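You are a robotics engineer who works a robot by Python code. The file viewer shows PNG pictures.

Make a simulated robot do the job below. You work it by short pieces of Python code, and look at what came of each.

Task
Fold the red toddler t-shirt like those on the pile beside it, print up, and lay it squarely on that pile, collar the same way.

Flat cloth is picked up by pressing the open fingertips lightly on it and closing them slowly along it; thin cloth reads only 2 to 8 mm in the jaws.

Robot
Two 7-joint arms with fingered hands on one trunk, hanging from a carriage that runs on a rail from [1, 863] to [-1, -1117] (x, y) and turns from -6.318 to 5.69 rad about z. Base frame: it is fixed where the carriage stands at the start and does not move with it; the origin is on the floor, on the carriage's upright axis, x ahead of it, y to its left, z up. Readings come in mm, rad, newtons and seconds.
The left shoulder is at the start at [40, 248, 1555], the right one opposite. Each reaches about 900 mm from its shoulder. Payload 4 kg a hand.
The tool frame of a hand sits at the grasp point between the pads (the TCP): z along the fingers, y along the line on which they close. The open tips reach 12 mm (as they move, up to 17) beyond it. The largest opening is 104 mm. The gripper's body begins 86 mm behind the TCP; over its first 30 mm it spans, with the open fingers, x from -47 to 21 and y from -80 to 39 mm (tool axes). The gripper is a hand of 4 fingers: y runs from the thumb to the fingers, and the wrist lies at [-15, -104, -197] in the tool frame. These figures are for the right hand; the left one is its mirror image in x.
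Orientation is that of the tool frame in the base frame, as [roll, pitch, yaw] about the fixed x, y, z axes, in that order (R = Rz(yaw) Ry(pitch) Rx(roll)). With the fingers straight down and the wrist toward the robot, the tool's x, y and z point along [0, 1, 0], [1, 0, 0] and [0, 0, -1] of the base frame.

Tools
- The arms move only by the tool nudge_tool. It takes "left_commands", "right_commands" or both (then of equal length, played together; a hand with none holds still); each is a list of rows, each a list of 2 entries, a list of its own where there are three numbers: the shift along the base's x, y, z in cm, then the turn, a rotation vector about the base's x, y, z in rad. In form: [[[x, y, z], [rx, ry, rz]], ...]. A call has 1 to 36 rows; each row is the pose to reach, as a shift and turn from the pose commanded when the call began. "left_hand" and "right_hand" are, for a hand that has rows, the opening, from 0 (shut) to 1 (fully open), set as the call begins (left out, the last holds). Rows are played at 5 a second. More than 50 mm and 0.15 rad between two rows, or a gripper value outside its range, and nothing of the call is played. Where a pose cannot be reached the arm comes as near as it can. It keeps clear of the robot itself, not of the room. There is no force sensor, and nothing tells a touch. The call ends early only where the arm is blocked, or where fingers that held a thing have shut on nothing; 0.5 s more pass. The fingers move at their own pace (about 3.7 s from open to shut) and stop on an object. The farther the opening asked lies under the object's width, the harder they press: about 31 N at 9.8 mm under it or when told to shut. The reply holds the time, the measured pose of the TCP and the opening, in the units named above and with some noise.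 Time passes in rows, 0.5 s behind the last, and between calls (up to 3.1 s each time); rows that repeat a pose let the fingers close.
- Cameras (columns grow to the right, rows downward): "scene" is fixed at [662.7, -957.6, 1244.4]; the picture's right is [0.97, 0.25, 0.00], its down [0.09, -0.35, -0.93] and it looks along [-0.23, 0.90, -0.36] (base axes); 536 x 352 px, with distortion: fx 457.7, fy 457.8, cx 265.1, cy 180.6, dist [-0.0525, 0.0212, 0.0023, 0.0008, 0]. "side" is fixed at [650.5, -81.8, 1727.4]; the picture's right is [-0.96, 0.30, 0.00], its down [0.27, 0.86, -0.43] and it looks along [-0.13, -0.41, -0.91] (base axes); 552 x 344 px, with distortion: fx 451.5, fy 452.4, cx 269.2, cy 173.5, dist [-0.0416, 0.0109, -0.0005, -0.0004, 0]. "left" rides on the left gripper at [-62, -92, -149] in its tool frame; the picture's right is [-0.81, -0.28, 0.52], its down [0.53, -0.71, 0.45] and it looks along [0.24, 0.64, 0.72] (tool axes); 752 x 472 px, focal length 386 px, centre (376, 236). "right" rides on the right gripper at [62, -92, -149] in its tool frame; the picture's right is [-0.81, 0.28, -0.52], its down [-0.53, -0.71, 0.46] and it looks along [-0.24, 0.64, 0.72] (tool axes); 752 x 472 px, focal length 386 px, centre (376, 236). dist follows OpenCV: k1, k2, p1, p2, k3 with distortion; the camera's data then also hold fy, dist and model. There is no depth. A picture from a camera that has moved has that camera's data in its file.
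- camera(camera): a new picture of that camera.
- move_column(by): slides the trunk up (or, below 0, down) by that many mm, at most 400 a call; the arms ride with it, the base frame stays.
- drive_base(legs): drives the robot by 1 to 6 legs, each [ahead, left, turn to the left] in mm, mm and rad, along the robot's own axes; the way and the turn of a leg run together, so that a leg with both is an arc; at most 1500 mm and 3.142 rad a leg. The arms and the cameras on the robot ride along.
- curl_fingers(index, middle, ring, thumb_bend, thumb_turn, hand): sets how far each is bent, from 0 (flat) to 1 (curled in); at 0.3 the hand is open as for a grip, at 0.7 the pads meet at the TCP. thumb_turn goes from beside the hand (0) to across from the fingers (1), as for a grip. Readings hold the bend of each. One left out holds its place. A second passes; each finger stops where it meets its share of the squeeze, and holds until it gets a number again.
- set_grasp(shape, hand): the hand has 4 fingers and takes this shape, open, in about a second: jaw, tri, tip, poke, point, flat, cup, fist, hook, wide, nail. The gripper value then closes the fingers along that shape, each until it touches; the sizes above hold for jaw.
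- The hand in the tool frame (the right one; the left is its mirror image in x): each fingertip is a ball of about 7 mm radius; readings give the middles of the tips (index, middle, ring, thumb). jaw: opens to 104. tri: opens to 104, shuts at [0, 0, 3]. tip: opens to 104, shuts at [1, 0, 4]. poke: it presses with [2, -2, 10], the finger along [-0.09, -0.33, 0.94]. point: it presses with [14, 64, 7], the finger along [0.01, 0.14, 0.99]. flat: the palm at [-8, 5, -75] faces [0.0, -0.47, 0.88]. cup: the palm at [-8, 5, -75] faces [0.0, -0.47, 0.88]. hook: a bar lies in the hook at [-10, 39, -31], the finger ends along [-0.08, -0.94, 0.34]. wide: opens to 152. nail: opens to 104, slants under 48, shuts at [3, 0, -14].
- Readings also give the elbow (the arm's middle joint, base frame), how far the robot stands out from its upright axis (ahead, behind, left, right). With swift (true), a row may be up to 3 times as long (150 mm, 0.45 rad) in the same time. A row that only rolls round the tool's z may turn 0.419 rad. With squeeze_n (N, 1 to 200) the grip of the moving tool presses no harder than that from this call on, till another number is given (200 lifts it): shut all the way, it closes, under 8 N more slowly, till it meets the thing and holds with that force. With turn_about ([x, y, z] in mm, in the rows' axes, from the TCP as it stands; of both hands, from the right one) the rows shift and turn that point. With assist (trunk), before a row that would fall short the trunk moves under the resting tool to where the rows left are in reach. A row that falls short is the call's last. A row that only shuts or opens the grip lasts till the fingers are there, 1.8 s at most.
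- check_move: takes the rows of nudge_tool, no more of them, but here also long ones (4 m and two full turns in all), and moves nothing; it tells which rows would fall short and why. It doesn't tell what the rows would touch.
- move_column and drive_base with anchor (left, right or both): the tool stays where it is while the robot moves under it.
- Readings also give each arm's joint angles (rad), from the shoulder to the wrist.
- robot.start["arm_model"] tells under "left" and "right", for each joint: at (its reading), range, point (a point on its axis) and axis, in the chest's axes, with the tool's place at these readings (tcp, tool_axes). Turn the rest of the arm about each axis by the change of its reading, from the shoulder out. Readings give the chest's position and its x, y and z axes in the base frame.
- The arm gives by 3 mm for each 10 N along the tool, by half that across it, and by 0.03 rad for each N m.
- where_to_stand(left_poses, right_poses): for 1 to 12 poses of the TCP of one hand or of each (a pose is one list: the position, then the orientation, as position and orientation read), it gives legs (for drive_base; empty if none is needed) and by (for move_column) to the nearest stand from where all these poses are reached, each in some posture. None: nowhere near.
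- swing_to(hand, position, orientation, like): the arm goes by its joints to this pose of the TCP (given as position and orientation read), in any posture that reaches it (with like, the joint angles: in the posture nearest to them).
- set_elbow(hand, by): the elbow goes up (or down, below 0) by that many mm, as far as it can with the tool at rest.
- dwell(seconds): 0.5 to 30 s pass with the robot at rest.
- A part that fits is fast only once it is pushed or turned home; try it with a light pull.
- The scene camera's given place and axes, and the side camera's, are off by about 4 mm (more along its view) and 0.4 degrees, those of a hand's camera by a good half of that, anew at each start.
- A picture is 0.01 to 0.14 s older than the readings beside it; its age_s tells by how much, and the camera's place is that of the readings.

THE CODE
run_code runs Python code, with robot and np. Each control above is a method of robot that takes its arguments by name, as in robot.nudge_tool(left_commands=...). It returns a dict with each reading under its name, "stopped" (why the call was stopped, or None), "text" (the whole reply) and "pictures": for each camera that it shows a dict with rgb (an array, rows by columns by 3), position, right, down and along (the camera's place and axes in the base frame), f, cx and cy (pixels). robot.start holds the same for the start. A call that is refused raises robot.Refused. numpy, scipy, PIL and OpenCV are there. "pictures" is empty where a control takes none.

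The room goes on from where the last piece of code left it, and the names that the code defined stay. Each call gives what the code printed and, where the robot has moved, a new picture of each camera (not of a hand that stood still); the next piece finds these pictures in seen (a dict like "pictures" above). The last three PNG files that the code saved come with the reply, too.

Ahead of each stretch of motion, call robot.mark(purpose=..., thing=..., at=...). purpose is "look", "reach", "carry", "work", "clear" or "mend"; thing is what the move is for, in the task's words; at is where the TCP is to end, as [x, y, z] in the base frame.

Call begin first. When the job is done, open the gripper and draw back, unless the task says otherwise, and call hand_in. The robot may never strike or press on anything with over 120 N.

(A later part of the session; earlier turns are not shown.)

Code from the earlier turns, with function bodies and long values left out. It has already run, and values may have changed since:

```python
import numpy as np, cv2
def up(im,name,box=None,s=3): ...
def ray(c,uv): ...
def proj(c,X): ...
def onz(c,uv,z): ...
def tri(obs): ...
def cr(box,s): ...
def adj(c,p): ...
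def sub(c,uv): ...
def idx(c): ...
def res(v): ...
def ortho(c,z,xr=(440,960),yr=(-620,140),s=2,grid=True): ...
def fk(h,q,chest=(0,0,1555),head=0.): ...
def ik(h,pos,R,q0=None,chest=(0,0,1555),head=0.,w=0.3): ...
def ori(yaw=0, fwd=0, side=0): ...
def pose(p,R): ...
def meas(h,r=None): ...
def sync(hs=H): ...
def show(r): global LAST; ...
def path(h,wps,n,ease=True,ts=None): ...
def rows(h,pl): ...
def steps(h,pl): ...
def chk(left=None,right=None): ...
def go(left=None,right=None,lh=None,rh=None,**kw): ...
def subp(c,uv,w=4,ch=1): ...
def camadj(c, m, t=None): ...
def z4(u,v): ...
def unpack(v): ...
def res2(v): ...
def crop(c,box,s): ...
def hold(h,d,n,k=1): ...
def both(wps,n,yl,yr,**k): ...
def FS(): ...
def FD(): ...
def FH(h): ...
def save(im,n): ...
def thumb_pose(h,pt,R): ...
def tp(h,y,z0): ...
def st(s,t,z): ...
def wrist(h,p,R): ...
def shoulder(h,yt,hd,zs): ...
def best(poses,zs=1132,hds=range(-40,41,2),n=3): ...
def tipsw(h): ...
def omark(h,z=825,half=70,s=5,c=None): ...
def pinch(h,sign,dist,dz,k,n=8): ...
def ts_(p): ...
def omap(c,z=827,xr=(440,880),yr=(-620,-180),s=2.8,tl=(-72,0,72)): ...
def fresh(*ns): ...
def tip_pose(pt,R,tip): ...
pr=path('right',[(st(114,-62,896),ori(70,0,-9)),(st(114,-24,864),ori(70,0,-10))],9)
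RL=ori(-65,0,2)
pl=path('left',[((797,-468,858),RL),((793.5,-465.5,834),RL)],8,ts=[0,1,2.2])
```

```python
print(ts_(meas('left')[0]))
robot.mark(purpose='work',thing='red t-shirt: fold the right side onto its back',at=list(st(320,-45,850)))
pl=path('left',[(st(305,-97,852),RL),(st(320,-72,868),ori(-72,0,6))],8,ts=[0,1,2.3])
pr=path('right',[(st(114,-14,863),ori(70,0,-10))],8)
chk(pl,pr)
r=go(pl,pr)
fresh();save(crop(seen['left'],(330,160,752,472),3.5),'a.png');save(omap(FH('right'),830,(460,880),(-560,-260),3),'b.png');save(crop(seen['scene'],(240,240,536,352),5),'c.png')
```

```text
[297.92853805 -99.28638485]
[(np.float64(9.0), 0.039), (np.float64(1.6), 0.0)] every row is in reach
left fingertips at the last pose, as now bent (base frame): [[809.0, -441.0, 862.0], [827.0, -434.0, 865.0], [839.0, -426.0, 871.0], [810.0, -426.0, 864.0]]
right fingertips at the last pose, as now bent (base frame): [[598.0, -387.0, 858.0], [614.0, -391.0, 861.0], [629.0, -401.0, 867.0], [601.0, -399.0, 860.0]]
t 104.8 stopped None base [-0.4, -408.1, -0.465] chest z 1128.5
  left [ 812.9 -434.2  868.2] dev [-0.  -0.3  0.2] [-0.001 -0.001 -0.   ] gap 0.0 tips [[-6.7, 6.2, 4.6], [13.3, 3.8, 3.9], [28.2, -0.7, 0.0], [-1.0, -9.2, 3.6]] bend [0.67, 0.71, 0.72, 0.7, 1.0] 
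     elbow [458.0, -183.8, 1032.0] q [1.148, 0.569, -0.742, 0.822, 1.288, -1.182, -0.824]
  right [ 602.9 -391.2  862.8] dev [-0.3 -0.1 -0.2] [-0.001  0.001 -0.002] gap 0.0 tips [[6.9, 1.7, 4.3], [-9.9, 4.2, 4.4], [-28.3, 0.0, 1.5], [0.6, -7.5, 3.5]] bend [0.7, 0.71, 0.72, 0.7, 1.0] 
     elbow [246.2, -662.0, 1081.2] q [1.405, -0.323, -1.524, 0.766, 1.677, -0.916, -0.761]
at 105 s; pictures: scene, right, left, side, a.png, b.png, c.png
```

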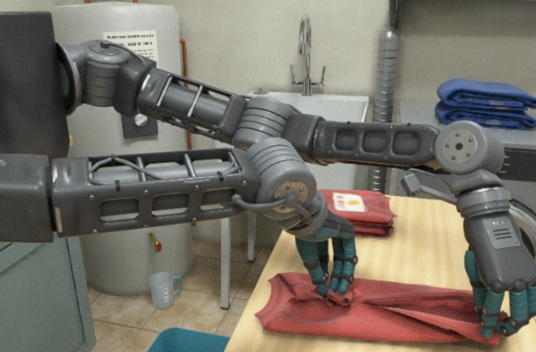

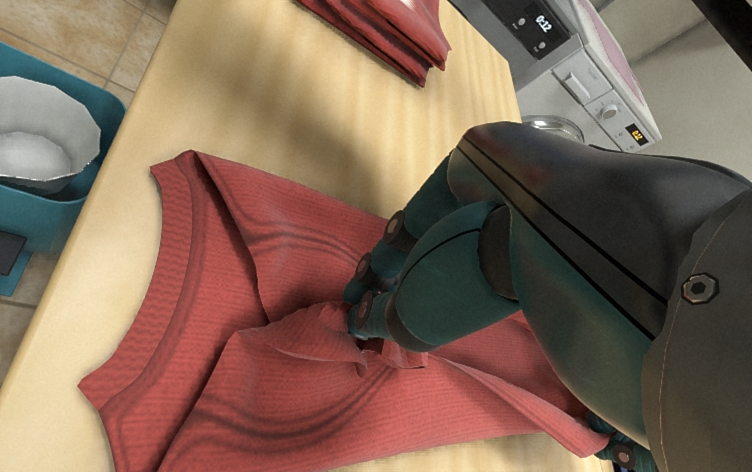

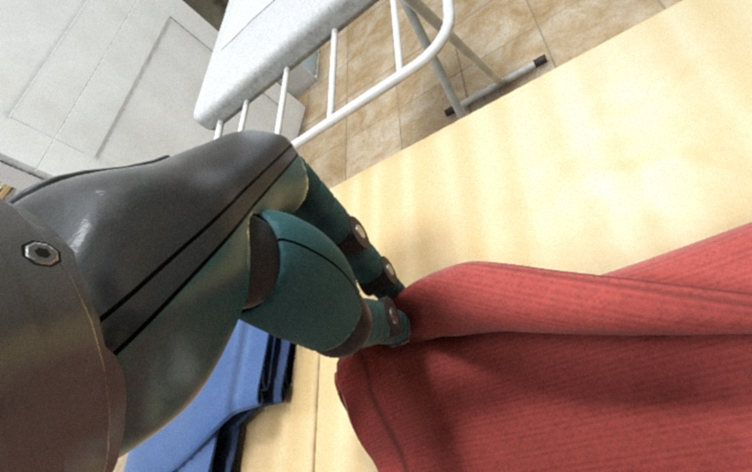

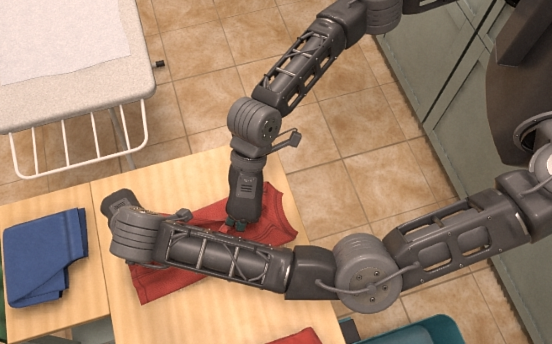

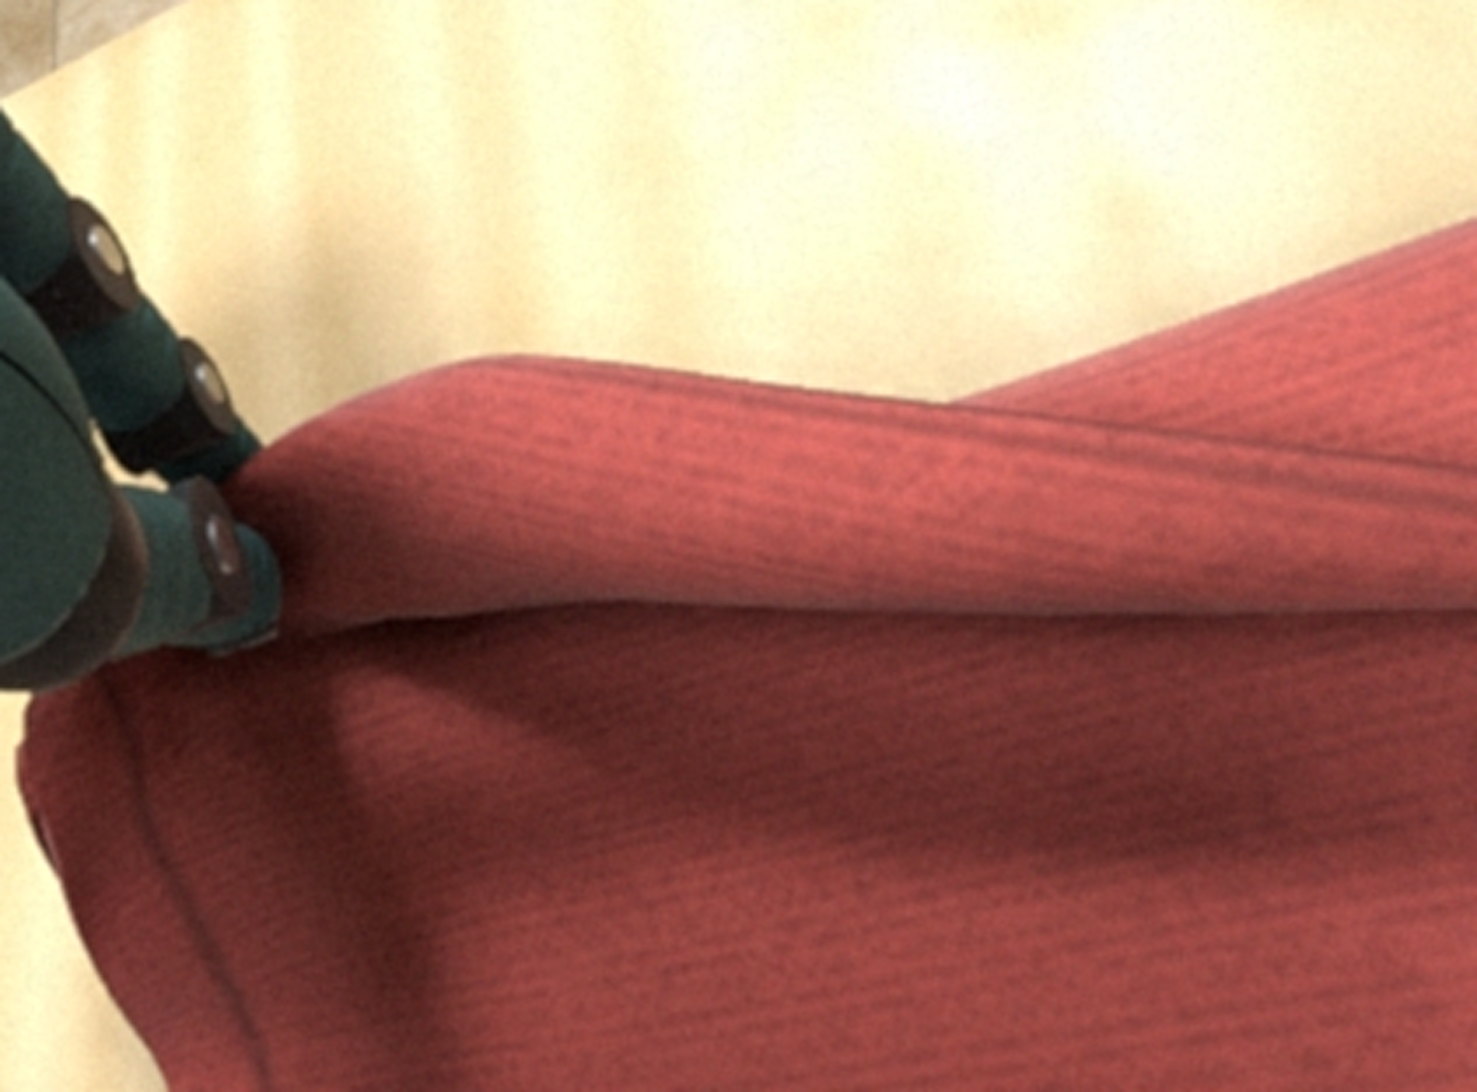

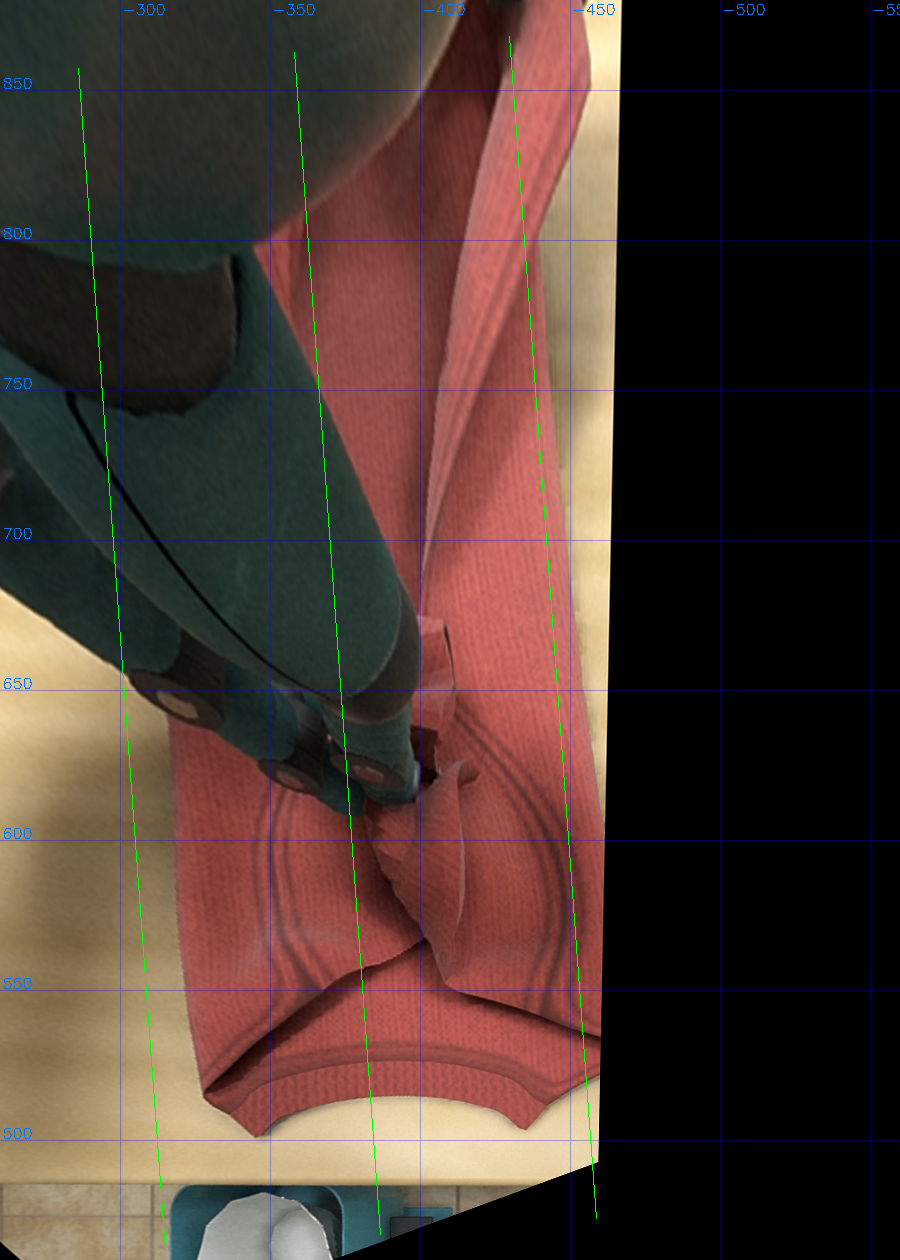

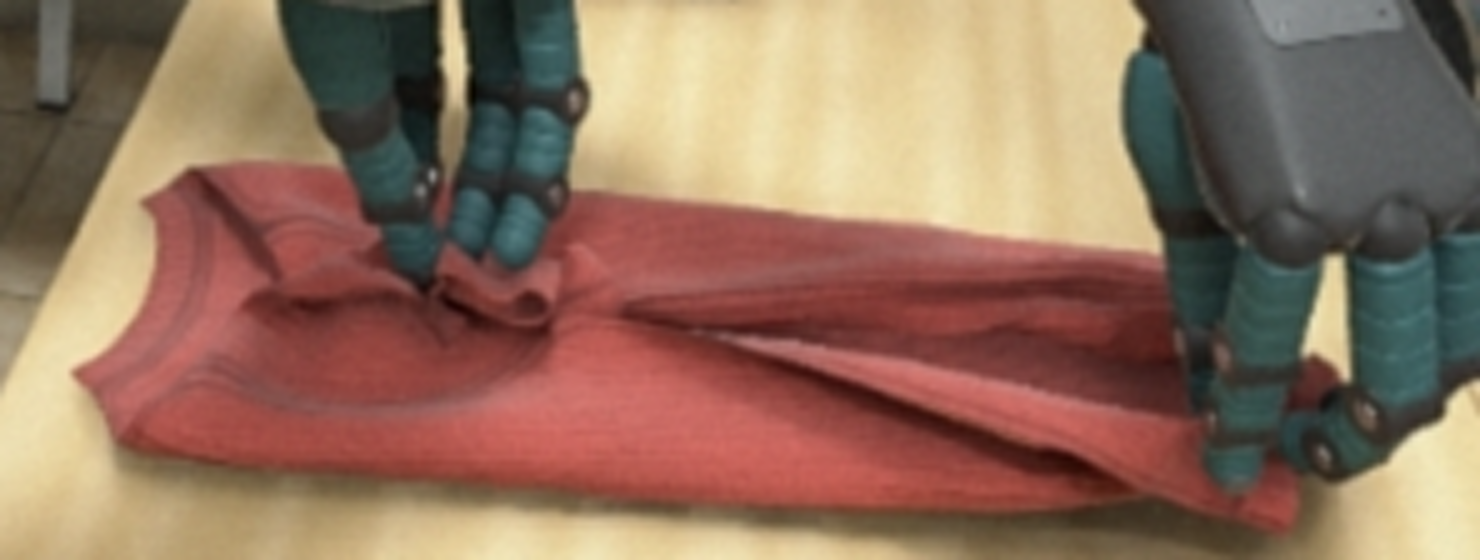

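```python
Rt=ori(70,14,-10)
pl=path('left',[(st(316,-58,862),ori(-75,14,6)),(st(315,-42,850),ori(-78,28,6))],10,ease=False)
pr=path('right',[tip_pose(st(112,-26,851),Rt,(0,-33,3.5))],10,ease=False)
chk(pl,pr)
r=go(pl,pr,None,0.5)
fresh();save(crop(seen['left'],(330,160,752,472),3.5),'a.png');save(omap(FH('right'),832,(460,880),(-560,-260),3),'b.png');save(crop(seen['scene'],(240,240,536,352),5),'c.png')
```

```text
[(np.float64(4.4), 0.051), (np.float64(1.9), 0.024)] every row is in reach
left fingertips at the last pose, as now bent (base frame): [[802.0, -414.0, 848.0], [821.0, -407.0, 850.0], [833.0, -398.0, 853.0], [804.0, -399.0, 842.0]]
right fingertips at the last pose, as now bent (base frame): [[606.0, -368.0, 858.0], [622.0, -372.0, 861.0], [637.0, -383.0, 866.0], [609.0, -380.0, 858.0]]
t 107.4 stopped None base [-0.4, -408.1, -0.465] chest z 1128.8
  left [ 805.8 -404.7  849.5] dev [ 0.1 -0.4 -0.5] [ 0.003 -0.003  0.004] gap 0.0 tips [[-6.7, 6.2, 4.6], [13.3, 3.8, 3.9], [28.2, -0.7, 0.0], [-0.3, -8.4, 4.0]] bend [0.66, 0.71, 0.72, 0.7, 1.0] 
     elbow [426.1, -137.0, 974.1] q [0.848, 0.642, -0.384, 0.866, 1.738, -1.098, -1.354]
  right [ 610.7 -373.8  862.6] dev [-0.2 -0.5  0.4] [-0.001  0.003 -0.003] gap 52.1 tips [[6.5, 33.2, 4.5], [-11.1, 32.8, 4.8], [-28.5, 33.3, 0.8], [-0.5, -33.5, 3.9]] bend [0.5, 0.5, 0.5, 0.51, 1.0] 
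     elbow [240.0, -681.0, 1055.0] q [1.318, -0.257, -1.468, 0.812, 1.836, -0.763, -0.962]
at 108 s; pictures: scene, right, left, side, a.png, b.png, c.png
```

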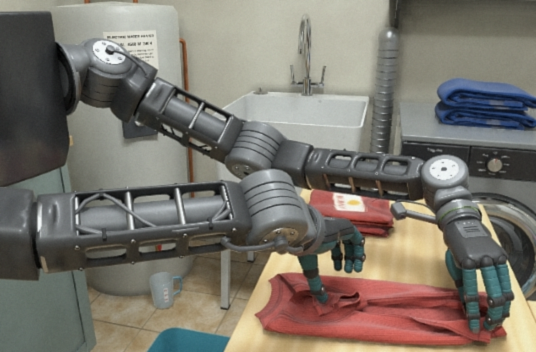

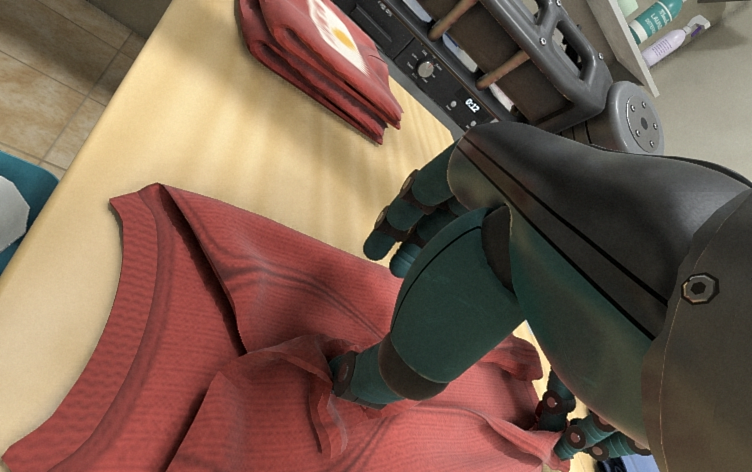

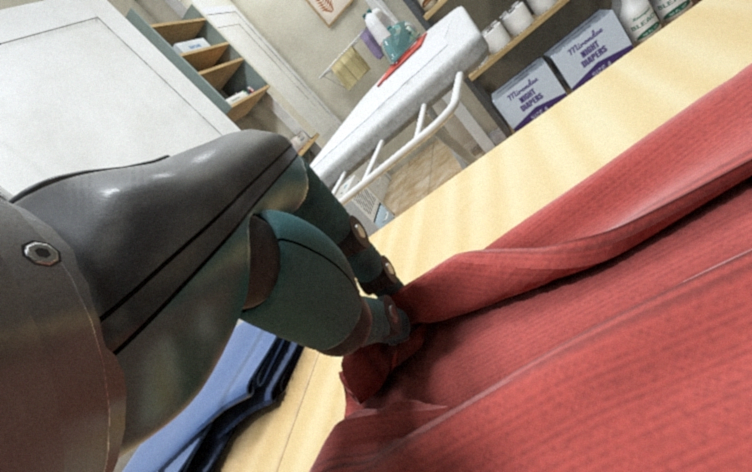

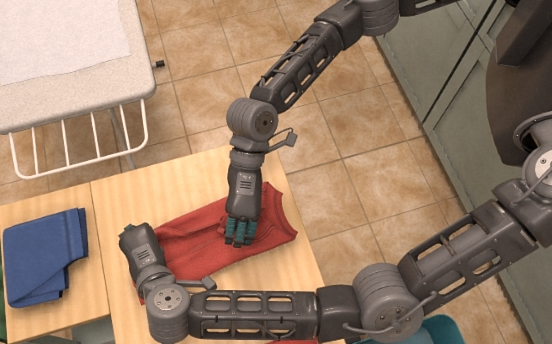

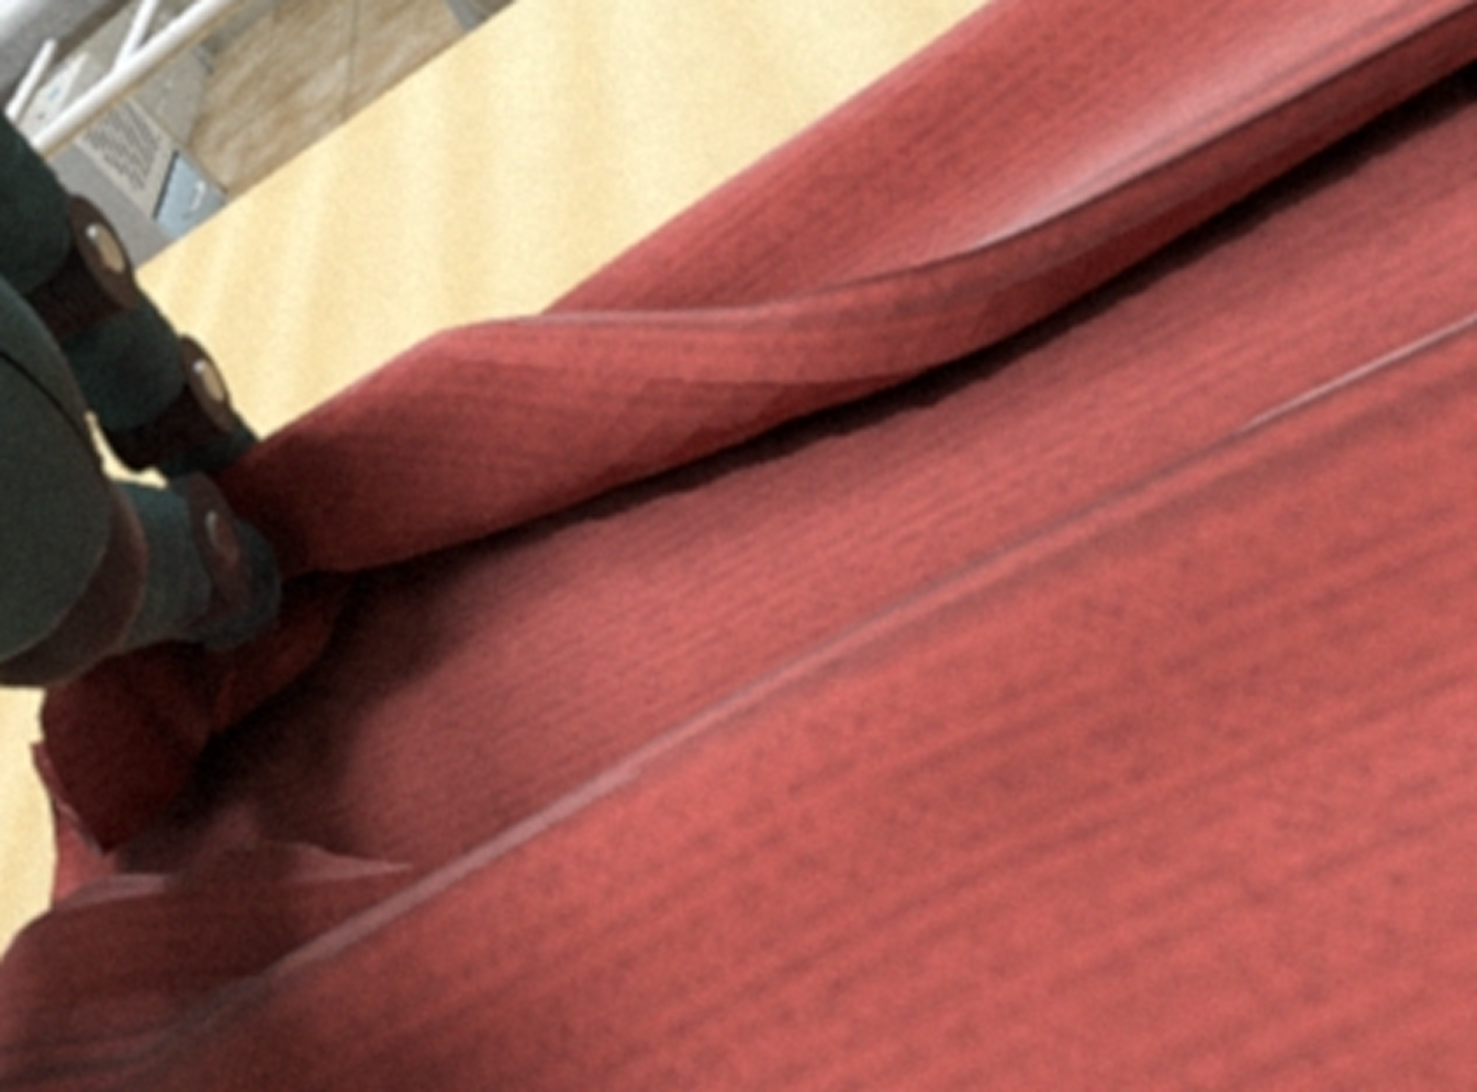

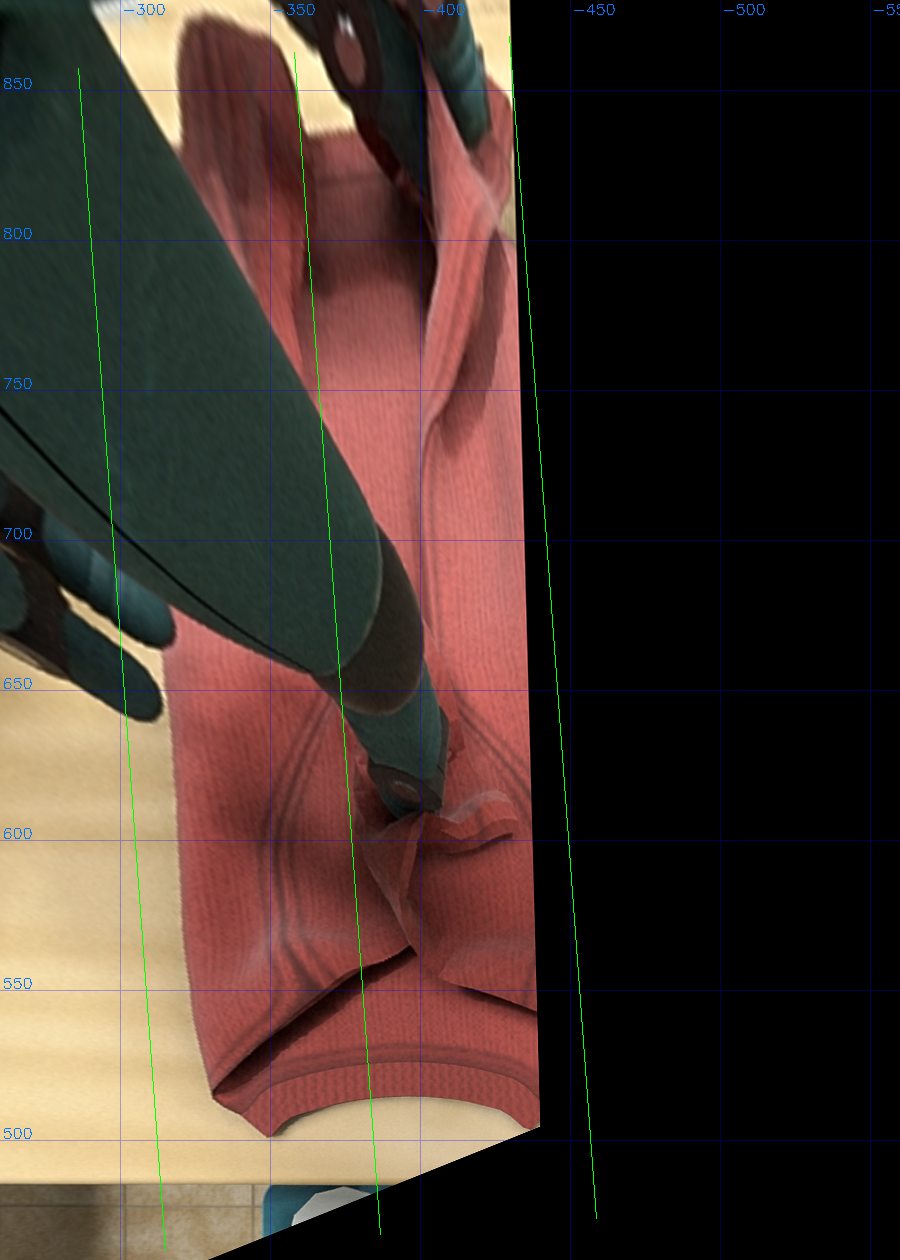

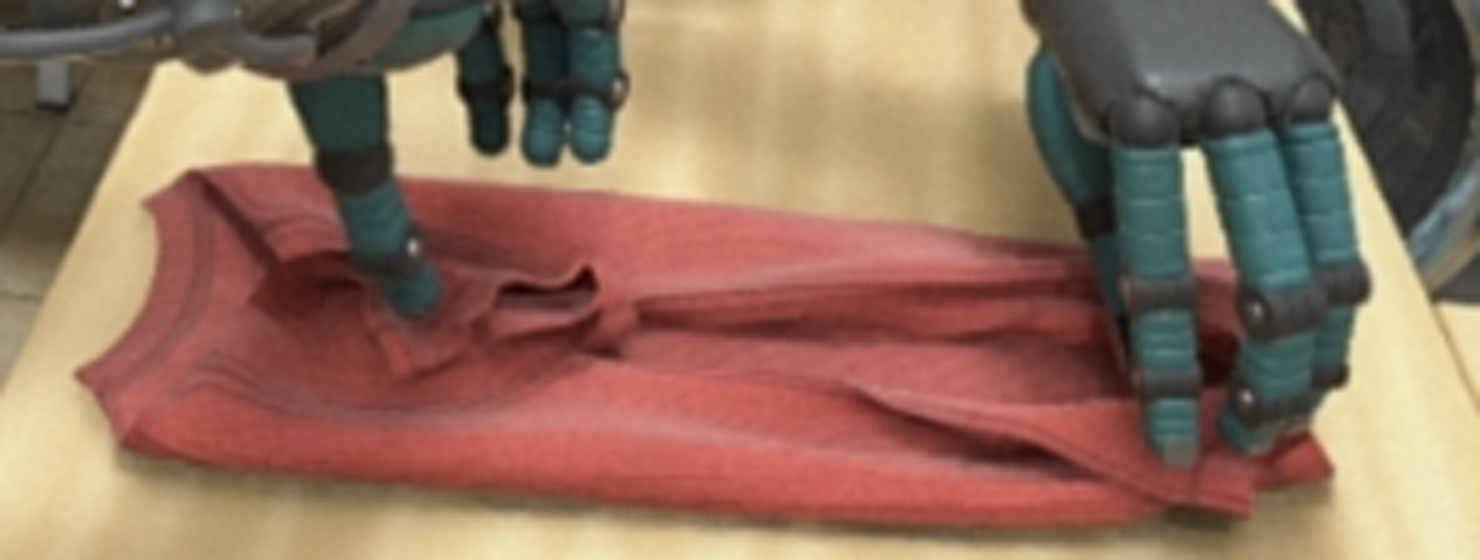

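```python
Rt2=ori(66,24,-10)
pr=path('right',[tip_pose(st(112,-10,849),ori(69,16,-10),(0,-33,3.5)),tip_pose(st(108,25,847),ori(68,20,-10),(0,-33,3.5)),tip_pose(st(104,52,849),Rt2,(0,-33,3.5))],14,ts=[0,1,3,4.6])
Rb=ori(-75,-8,10)
pl=path('left',[(st(315,-36,853),ori(-78,26,6)),(st(315,-38,872),ori(-77,14,8)),tip_pose(st(320,-98,868),Rb,(2,42,4))],14,ts=[0,1.6,3,5],ease=False)
chk(pl,pr)
```

```text
[(np.float64(6.5), 0.07), (np.float64(7.3), 0.017)] every row is in reach
left fingertips at the last pose, as now bent (base frame): [[797.0, -428.0, 871.0], [815.0, -421.0, 875.0], [827.0, -414.0, 882.0], [798.0, -414.0, 874.0]]
right fingertips at the last pose, as now bent (base frame): [[603.0, -267.0, 874.0], [619.0, -273.0, 877.0], [633.0, -280.0, 883.0], [588.0, -327.0, 849.0]]
at 108 s; pictures: scene, side
```

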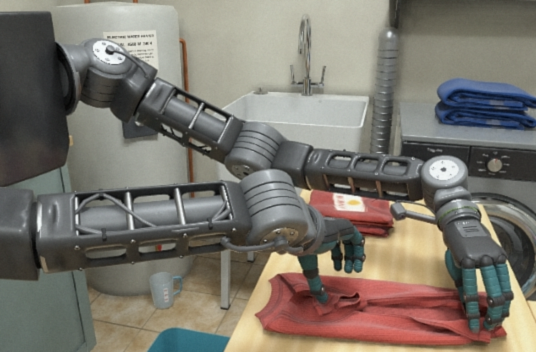

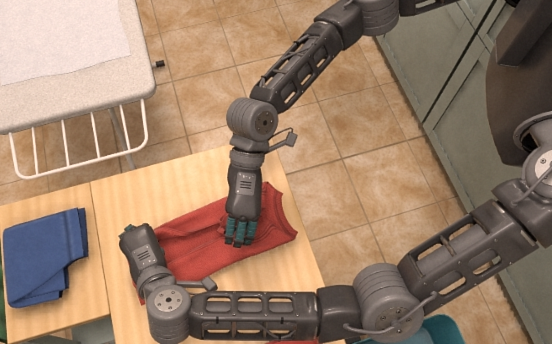

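```python
pr=path('right',[tip_pose(st(112,-10,849),ori(69,16,-10),(0,-33,3.5)),tip_pose(st(109,18,847),ori(68,19,-10),(0,-33,3.5)),tip_pose(st(107,36,847),Rt2,(0,-33,3.5))],14,ts=[0,1,2.7,4])
r=go(pl,pr,0.67,None)
fresh();save(omap(FD(),832),'a.png');save(omap(FH('left'),832,(680,880),(-500,-260),4),'b.png');save(crop(seen['scene'],(240,240,536,352),5),'c.png')
```

```text
t 111.3 stopped None base [-0.4, -408.0, -0.465] chest z 1128.8
  left [ 800.1 -420.9  877. ] dev [-0.6  0.2 -0.3] [-0.    -0.003  0.002] gap 68.8 tips [[-6.1, 42.2, 3.2], [11.5, 42.3, 4.1], [27.1, 42.3, -0.2], [-0.2, -42.7, 2.8]] bend [0.43, 0.43, 0.43, 0.43, 0.99] 
     elbow [459.0, -174.0, 1038.0] q [1.164, 0.607, -0.812, 0.937, 1.196, -1.262, -0.754]
  right [ 601.3 -314.   863.7] dev [-0.3  0.3  0.3] [-0.003 -0.     0.003] gap 52.1 tips [[6.5, 33.2, 4.5], [-11.1, 32.8, 4.8], [-28.5, 33.3, 0.8], [-0.5, -33.5, 3.9]] bend [0.5, 0.5, 0.5, 0.51, 1.0] 
     elbow [233.0, -672.0, 1027.8] q [1.222, -0.274, -1.443, 0.894, 1.791, -0.578, -0.922]
at 111 s; pictures: scene, right, left, side, a.png, b.png, c.png
```

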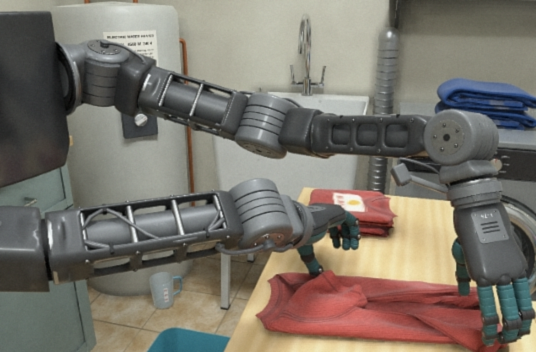

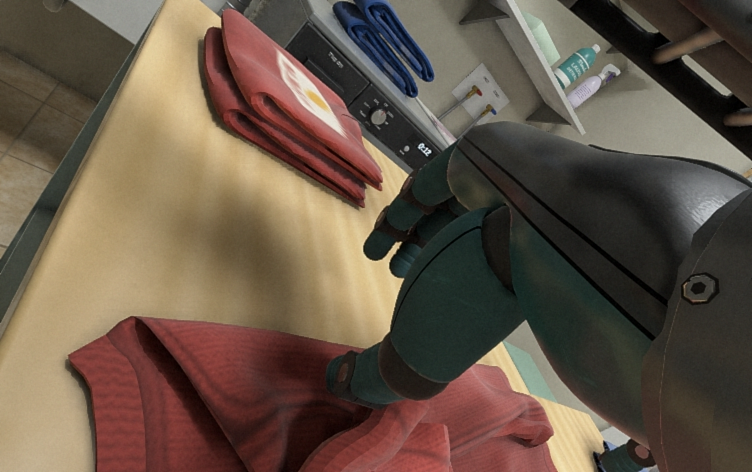

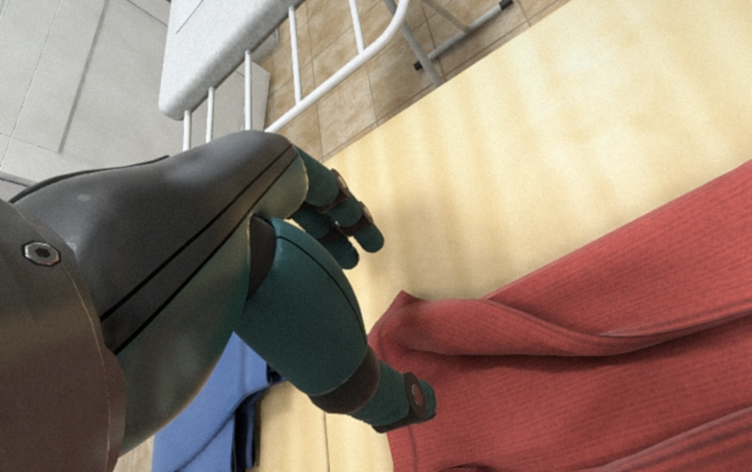

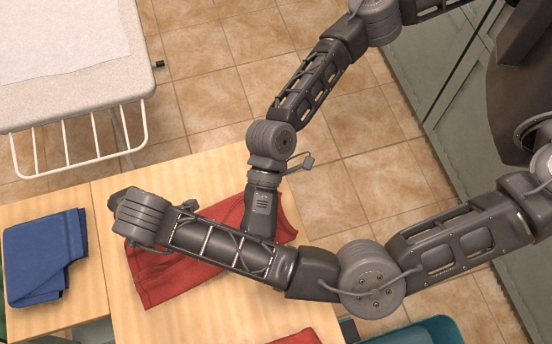

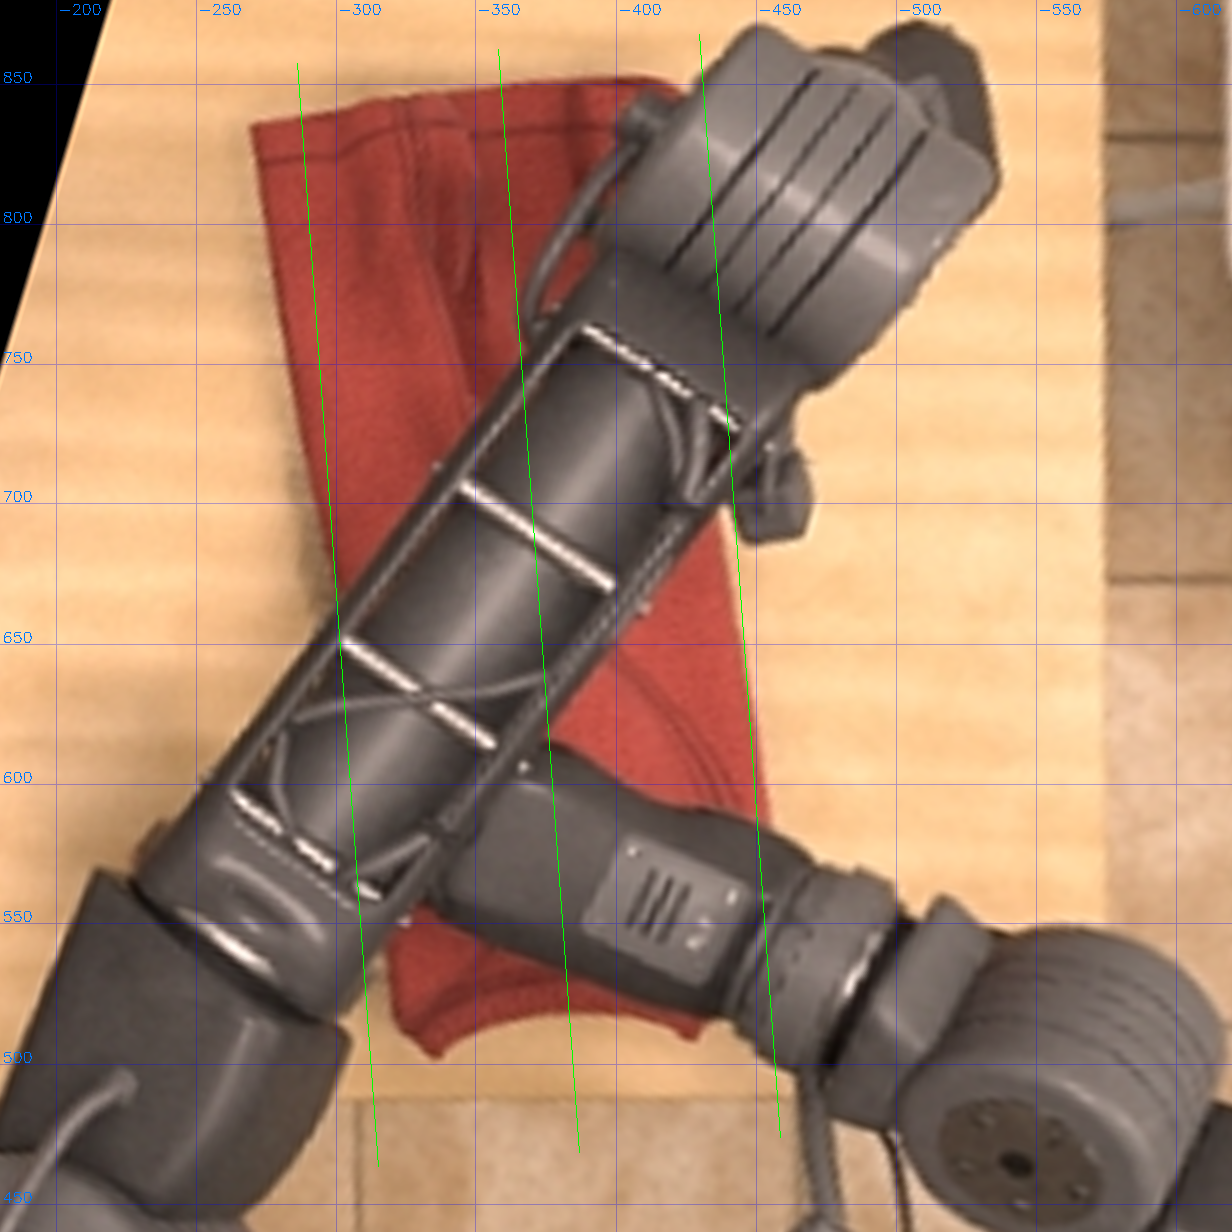

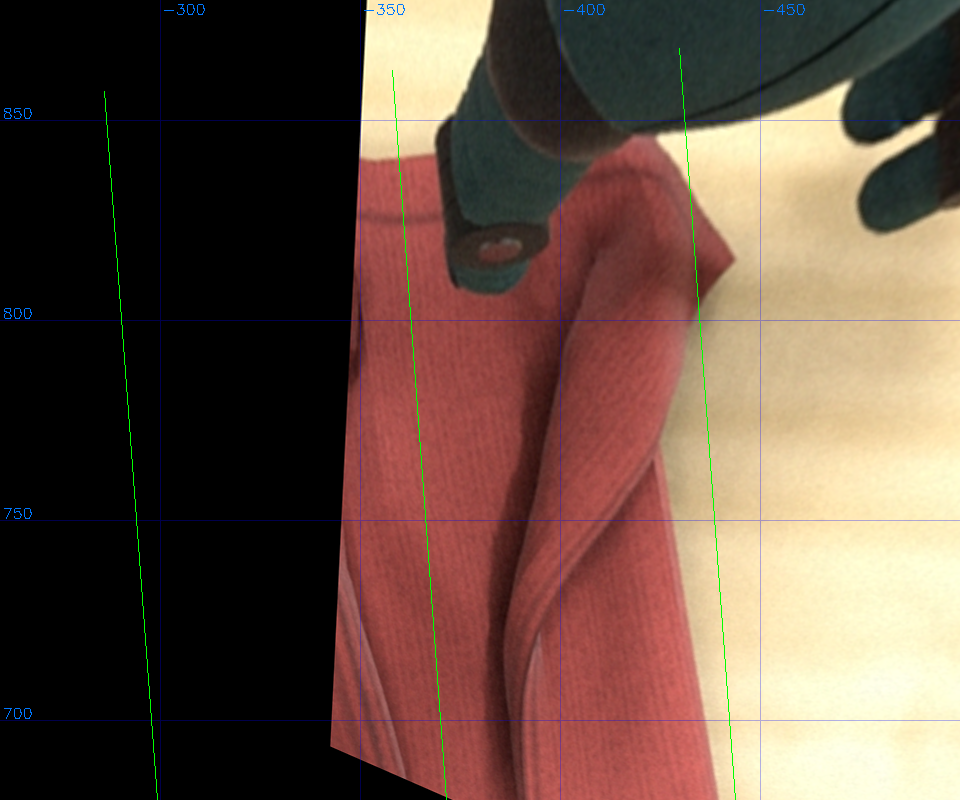

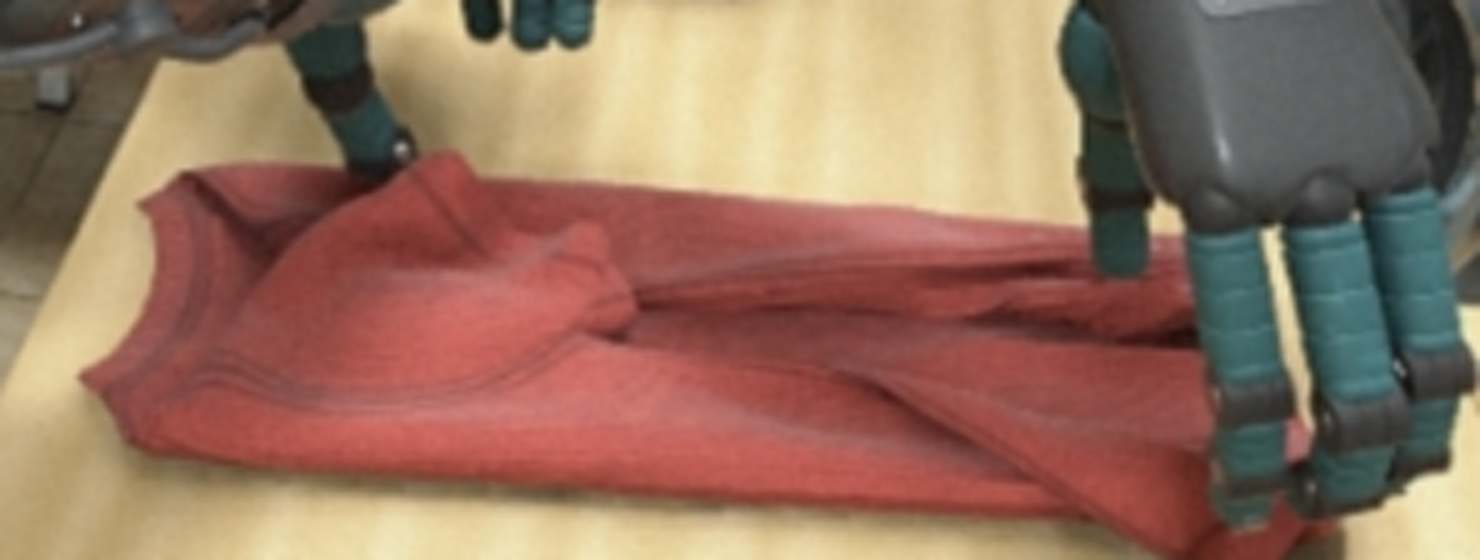

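```python
save(crop(seen['left'],(360,260,680,400),4.5),'a.png');save(crop(seen['scene'],(390,290,520,352),11),'b.png')
print(tipsw('left').round(),tipsw('right').round())
```

```text
[[ 807. -462.  867.]
 [ 823. -457.  869.]
 [ 838. -454.  876.]
 [ 788. -380.  880.]] [[ 607. -281.  872.]
 [ 623. -289.  874.]
 [ 637. -296.  881.]
 [ 593. -342.  847.]]
at 111 s; pictures: a.png, b.png
```

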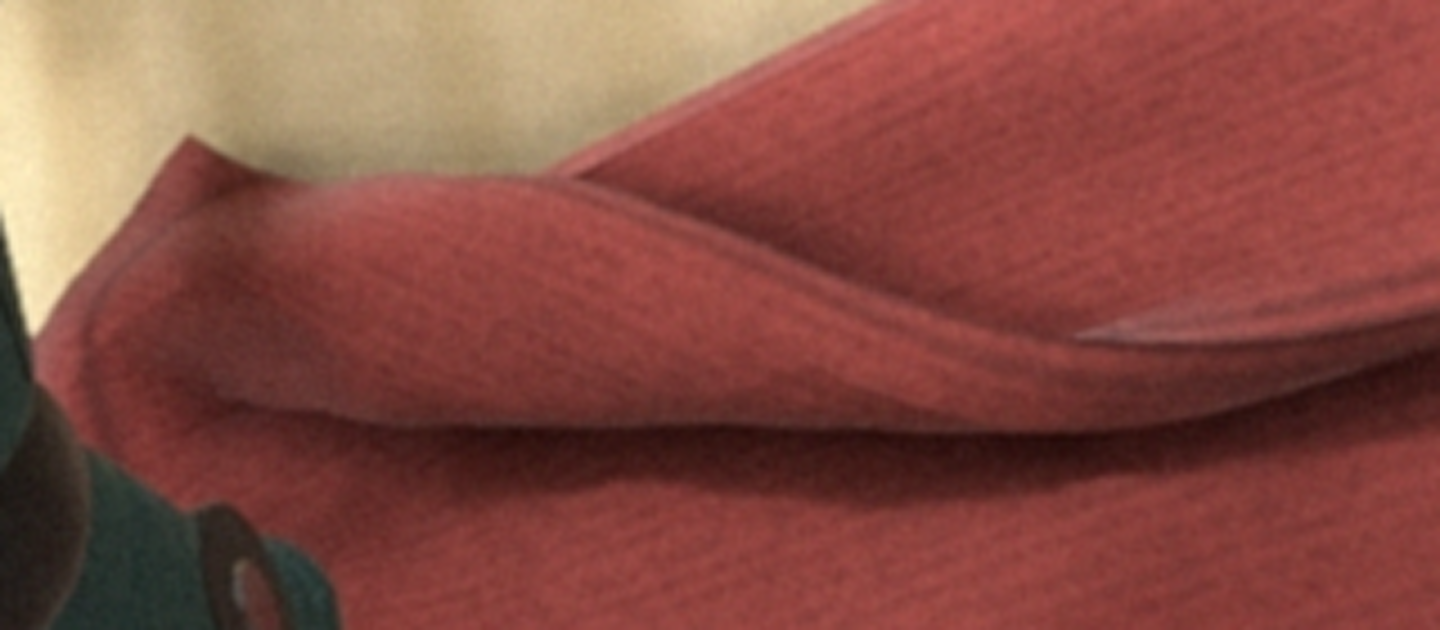

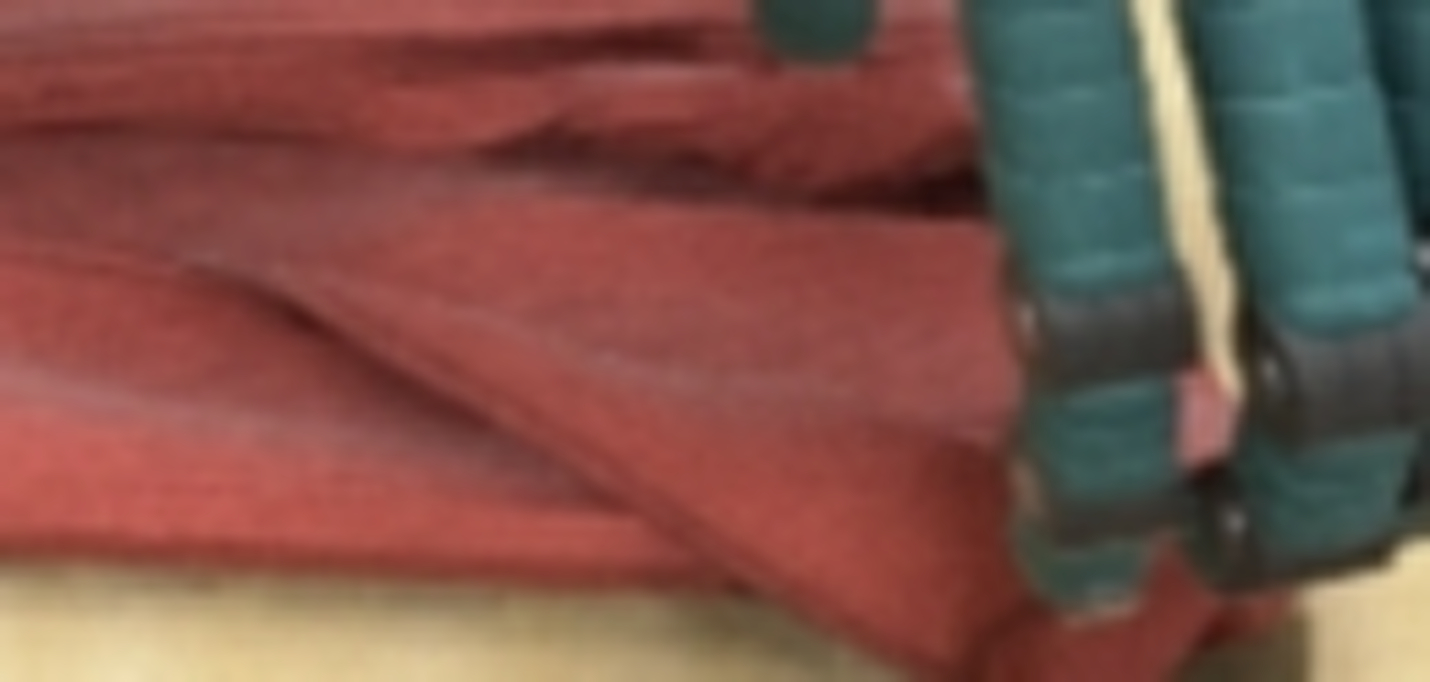

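```python
a=cr((360,260),4.5);b=cr((390,290),11)
EL=[a(*p) for p in[(1400,315),(1200,338),(1080,340),(900,292),(750,238),(580,180),(430,174),(320,184),(190,136)]]
ES=np.array([b(*p) for p in[(0,235),(180,262),(260,282),(450,400),(640,520),(780,612),(900,682),(1000,740)]])
def match(c1,uv,c2,poly):
    o,d=ray(c1,uv);best=None
    dense=np.concatenate([np.linspace(poly[i],poly[i+1],30) for i in range(len(poly)-1)])
    for z in np.arange(818,865,.5):
        X=o+d*(z-o[2])/d[2];e=np.min(np.linalg.norm(dense-proj(c2,X)[0],axis=1))
        if best is None or e<best[0]:best=(e,X)
    return best[1].round(),round(best[0],1)
for e in EL: print(match(FH('left'),e,FS(),ES))
print('fold base',[onz(FS(),b(*p),823).round() for p in[(0,558),(400,578),(720,590)]])
print('fold top',[onz(FH('left'),a(*p),829).round() for p in[(870,0),(560,172)]])
```

```text
(array([ 697., -390.,  838.]), np.float64(0.2))
(array([ 712., -392.,  839.]), np.float64(0.2))
(array([ 721., -394.,  840.]), np.float64(0.0))
(array([ 734., -401.,  840.]), np.float64(0.3))
(array([ 746., -410.,  840.]), np.float64(0.2))
(array([ 762., -421.,  838.]), np.float64(0.2))
(array([ 783., -429.,  832.]), np.float64(0.1))
(array([ 801., -434.,  825.]), np.float64(0.2))
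(array([ 816., -444.,  830.]), np.float64(4.5))
fold base [array([ 698., -435.,  823.]), array([ 746., -427.,  823.]), array([ 784., -420.,  823.])]
fold top [array([ 729., -433.,  829.]), array([ 768., -425.,  829.])]
at 111 s; pictures: none, as the robot has not moved
```

```python
robot.mark(purpose='mend',thing='turned-out right hem corner of the red t-shirt',at=[812,-360,850])
Rb=ori(-75,-13,3);MID=(11.5,42.3,4.1)
pl=path('left',[tip_pose((811,-458,845),Rb,MID),tip_pose((811,-454,832.5),Rb,MID),tip_pose((813,-440,832.5),Rb,MID),tip_pose((816,-425,837.5),Rb,MID),tip_pose((820,-405,840),Rb,MID)],16,ts=[0,1.6,3,4.2,5.4,7])
chk(pl,None)
r=go(pl,None)
fresh();save(crop(seen['left'],(300,200,660,440),4),'a.png');save(crop(seen['scene'],(390,260,536,352),10),'b.png')
```

```text
[(np.float64(7.7), 0.042)] every row is in reach
left fingertips at the last pose, as now bent (base frame): [[803.0, -410.0, 840.0], [819.0, -405.0, 840.0], [835.0, -402.0, 845.0], [786.0, -329.0, 860.0]]
t 115.0 stopped None base [-0.4, -408.1, -0.465] chest z 1128.8
  left [ 797.  -369.2  852.5] dev [-0.8  0.  -0.4] [-0.001 -0.001  0.   ] gap 68.8 tips [[-6.1, 42.2, 3.2], [11.5, 42.3, 4.1], [27.1, 42.3, -0.2], [-0.2, -42.7, 2.8]] bend [0.43, 0.43, 0.43, 0.43, 0.99] 
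     elbow [461.1, -177.1, 1043.1] q [1.185, 0.6, -0.794, 0.766, 1.236, -1.375, -0.864]
  right [ 601.4 -314.3  863.7] dev [-0.2  0.   0.3] [-0.003 -0.     0.003] gap 52.1 tips [[6.5, 33.2, 4.5], [-11.1, 32.8, 4.8], [-28.5, 33.3, 0.8], [-0.5, -33.5, 3.9]] bend [0.5, 0.5, 0.5, 0.51, 1.0] 
     elbow [233.0, -672.0, 1027.8] q [1.222, -0.274, -1.443, 0.894, 1.791, -0.578, -0.922]
at 115 s; pictures: scene, left, side, a.png, b.png
```

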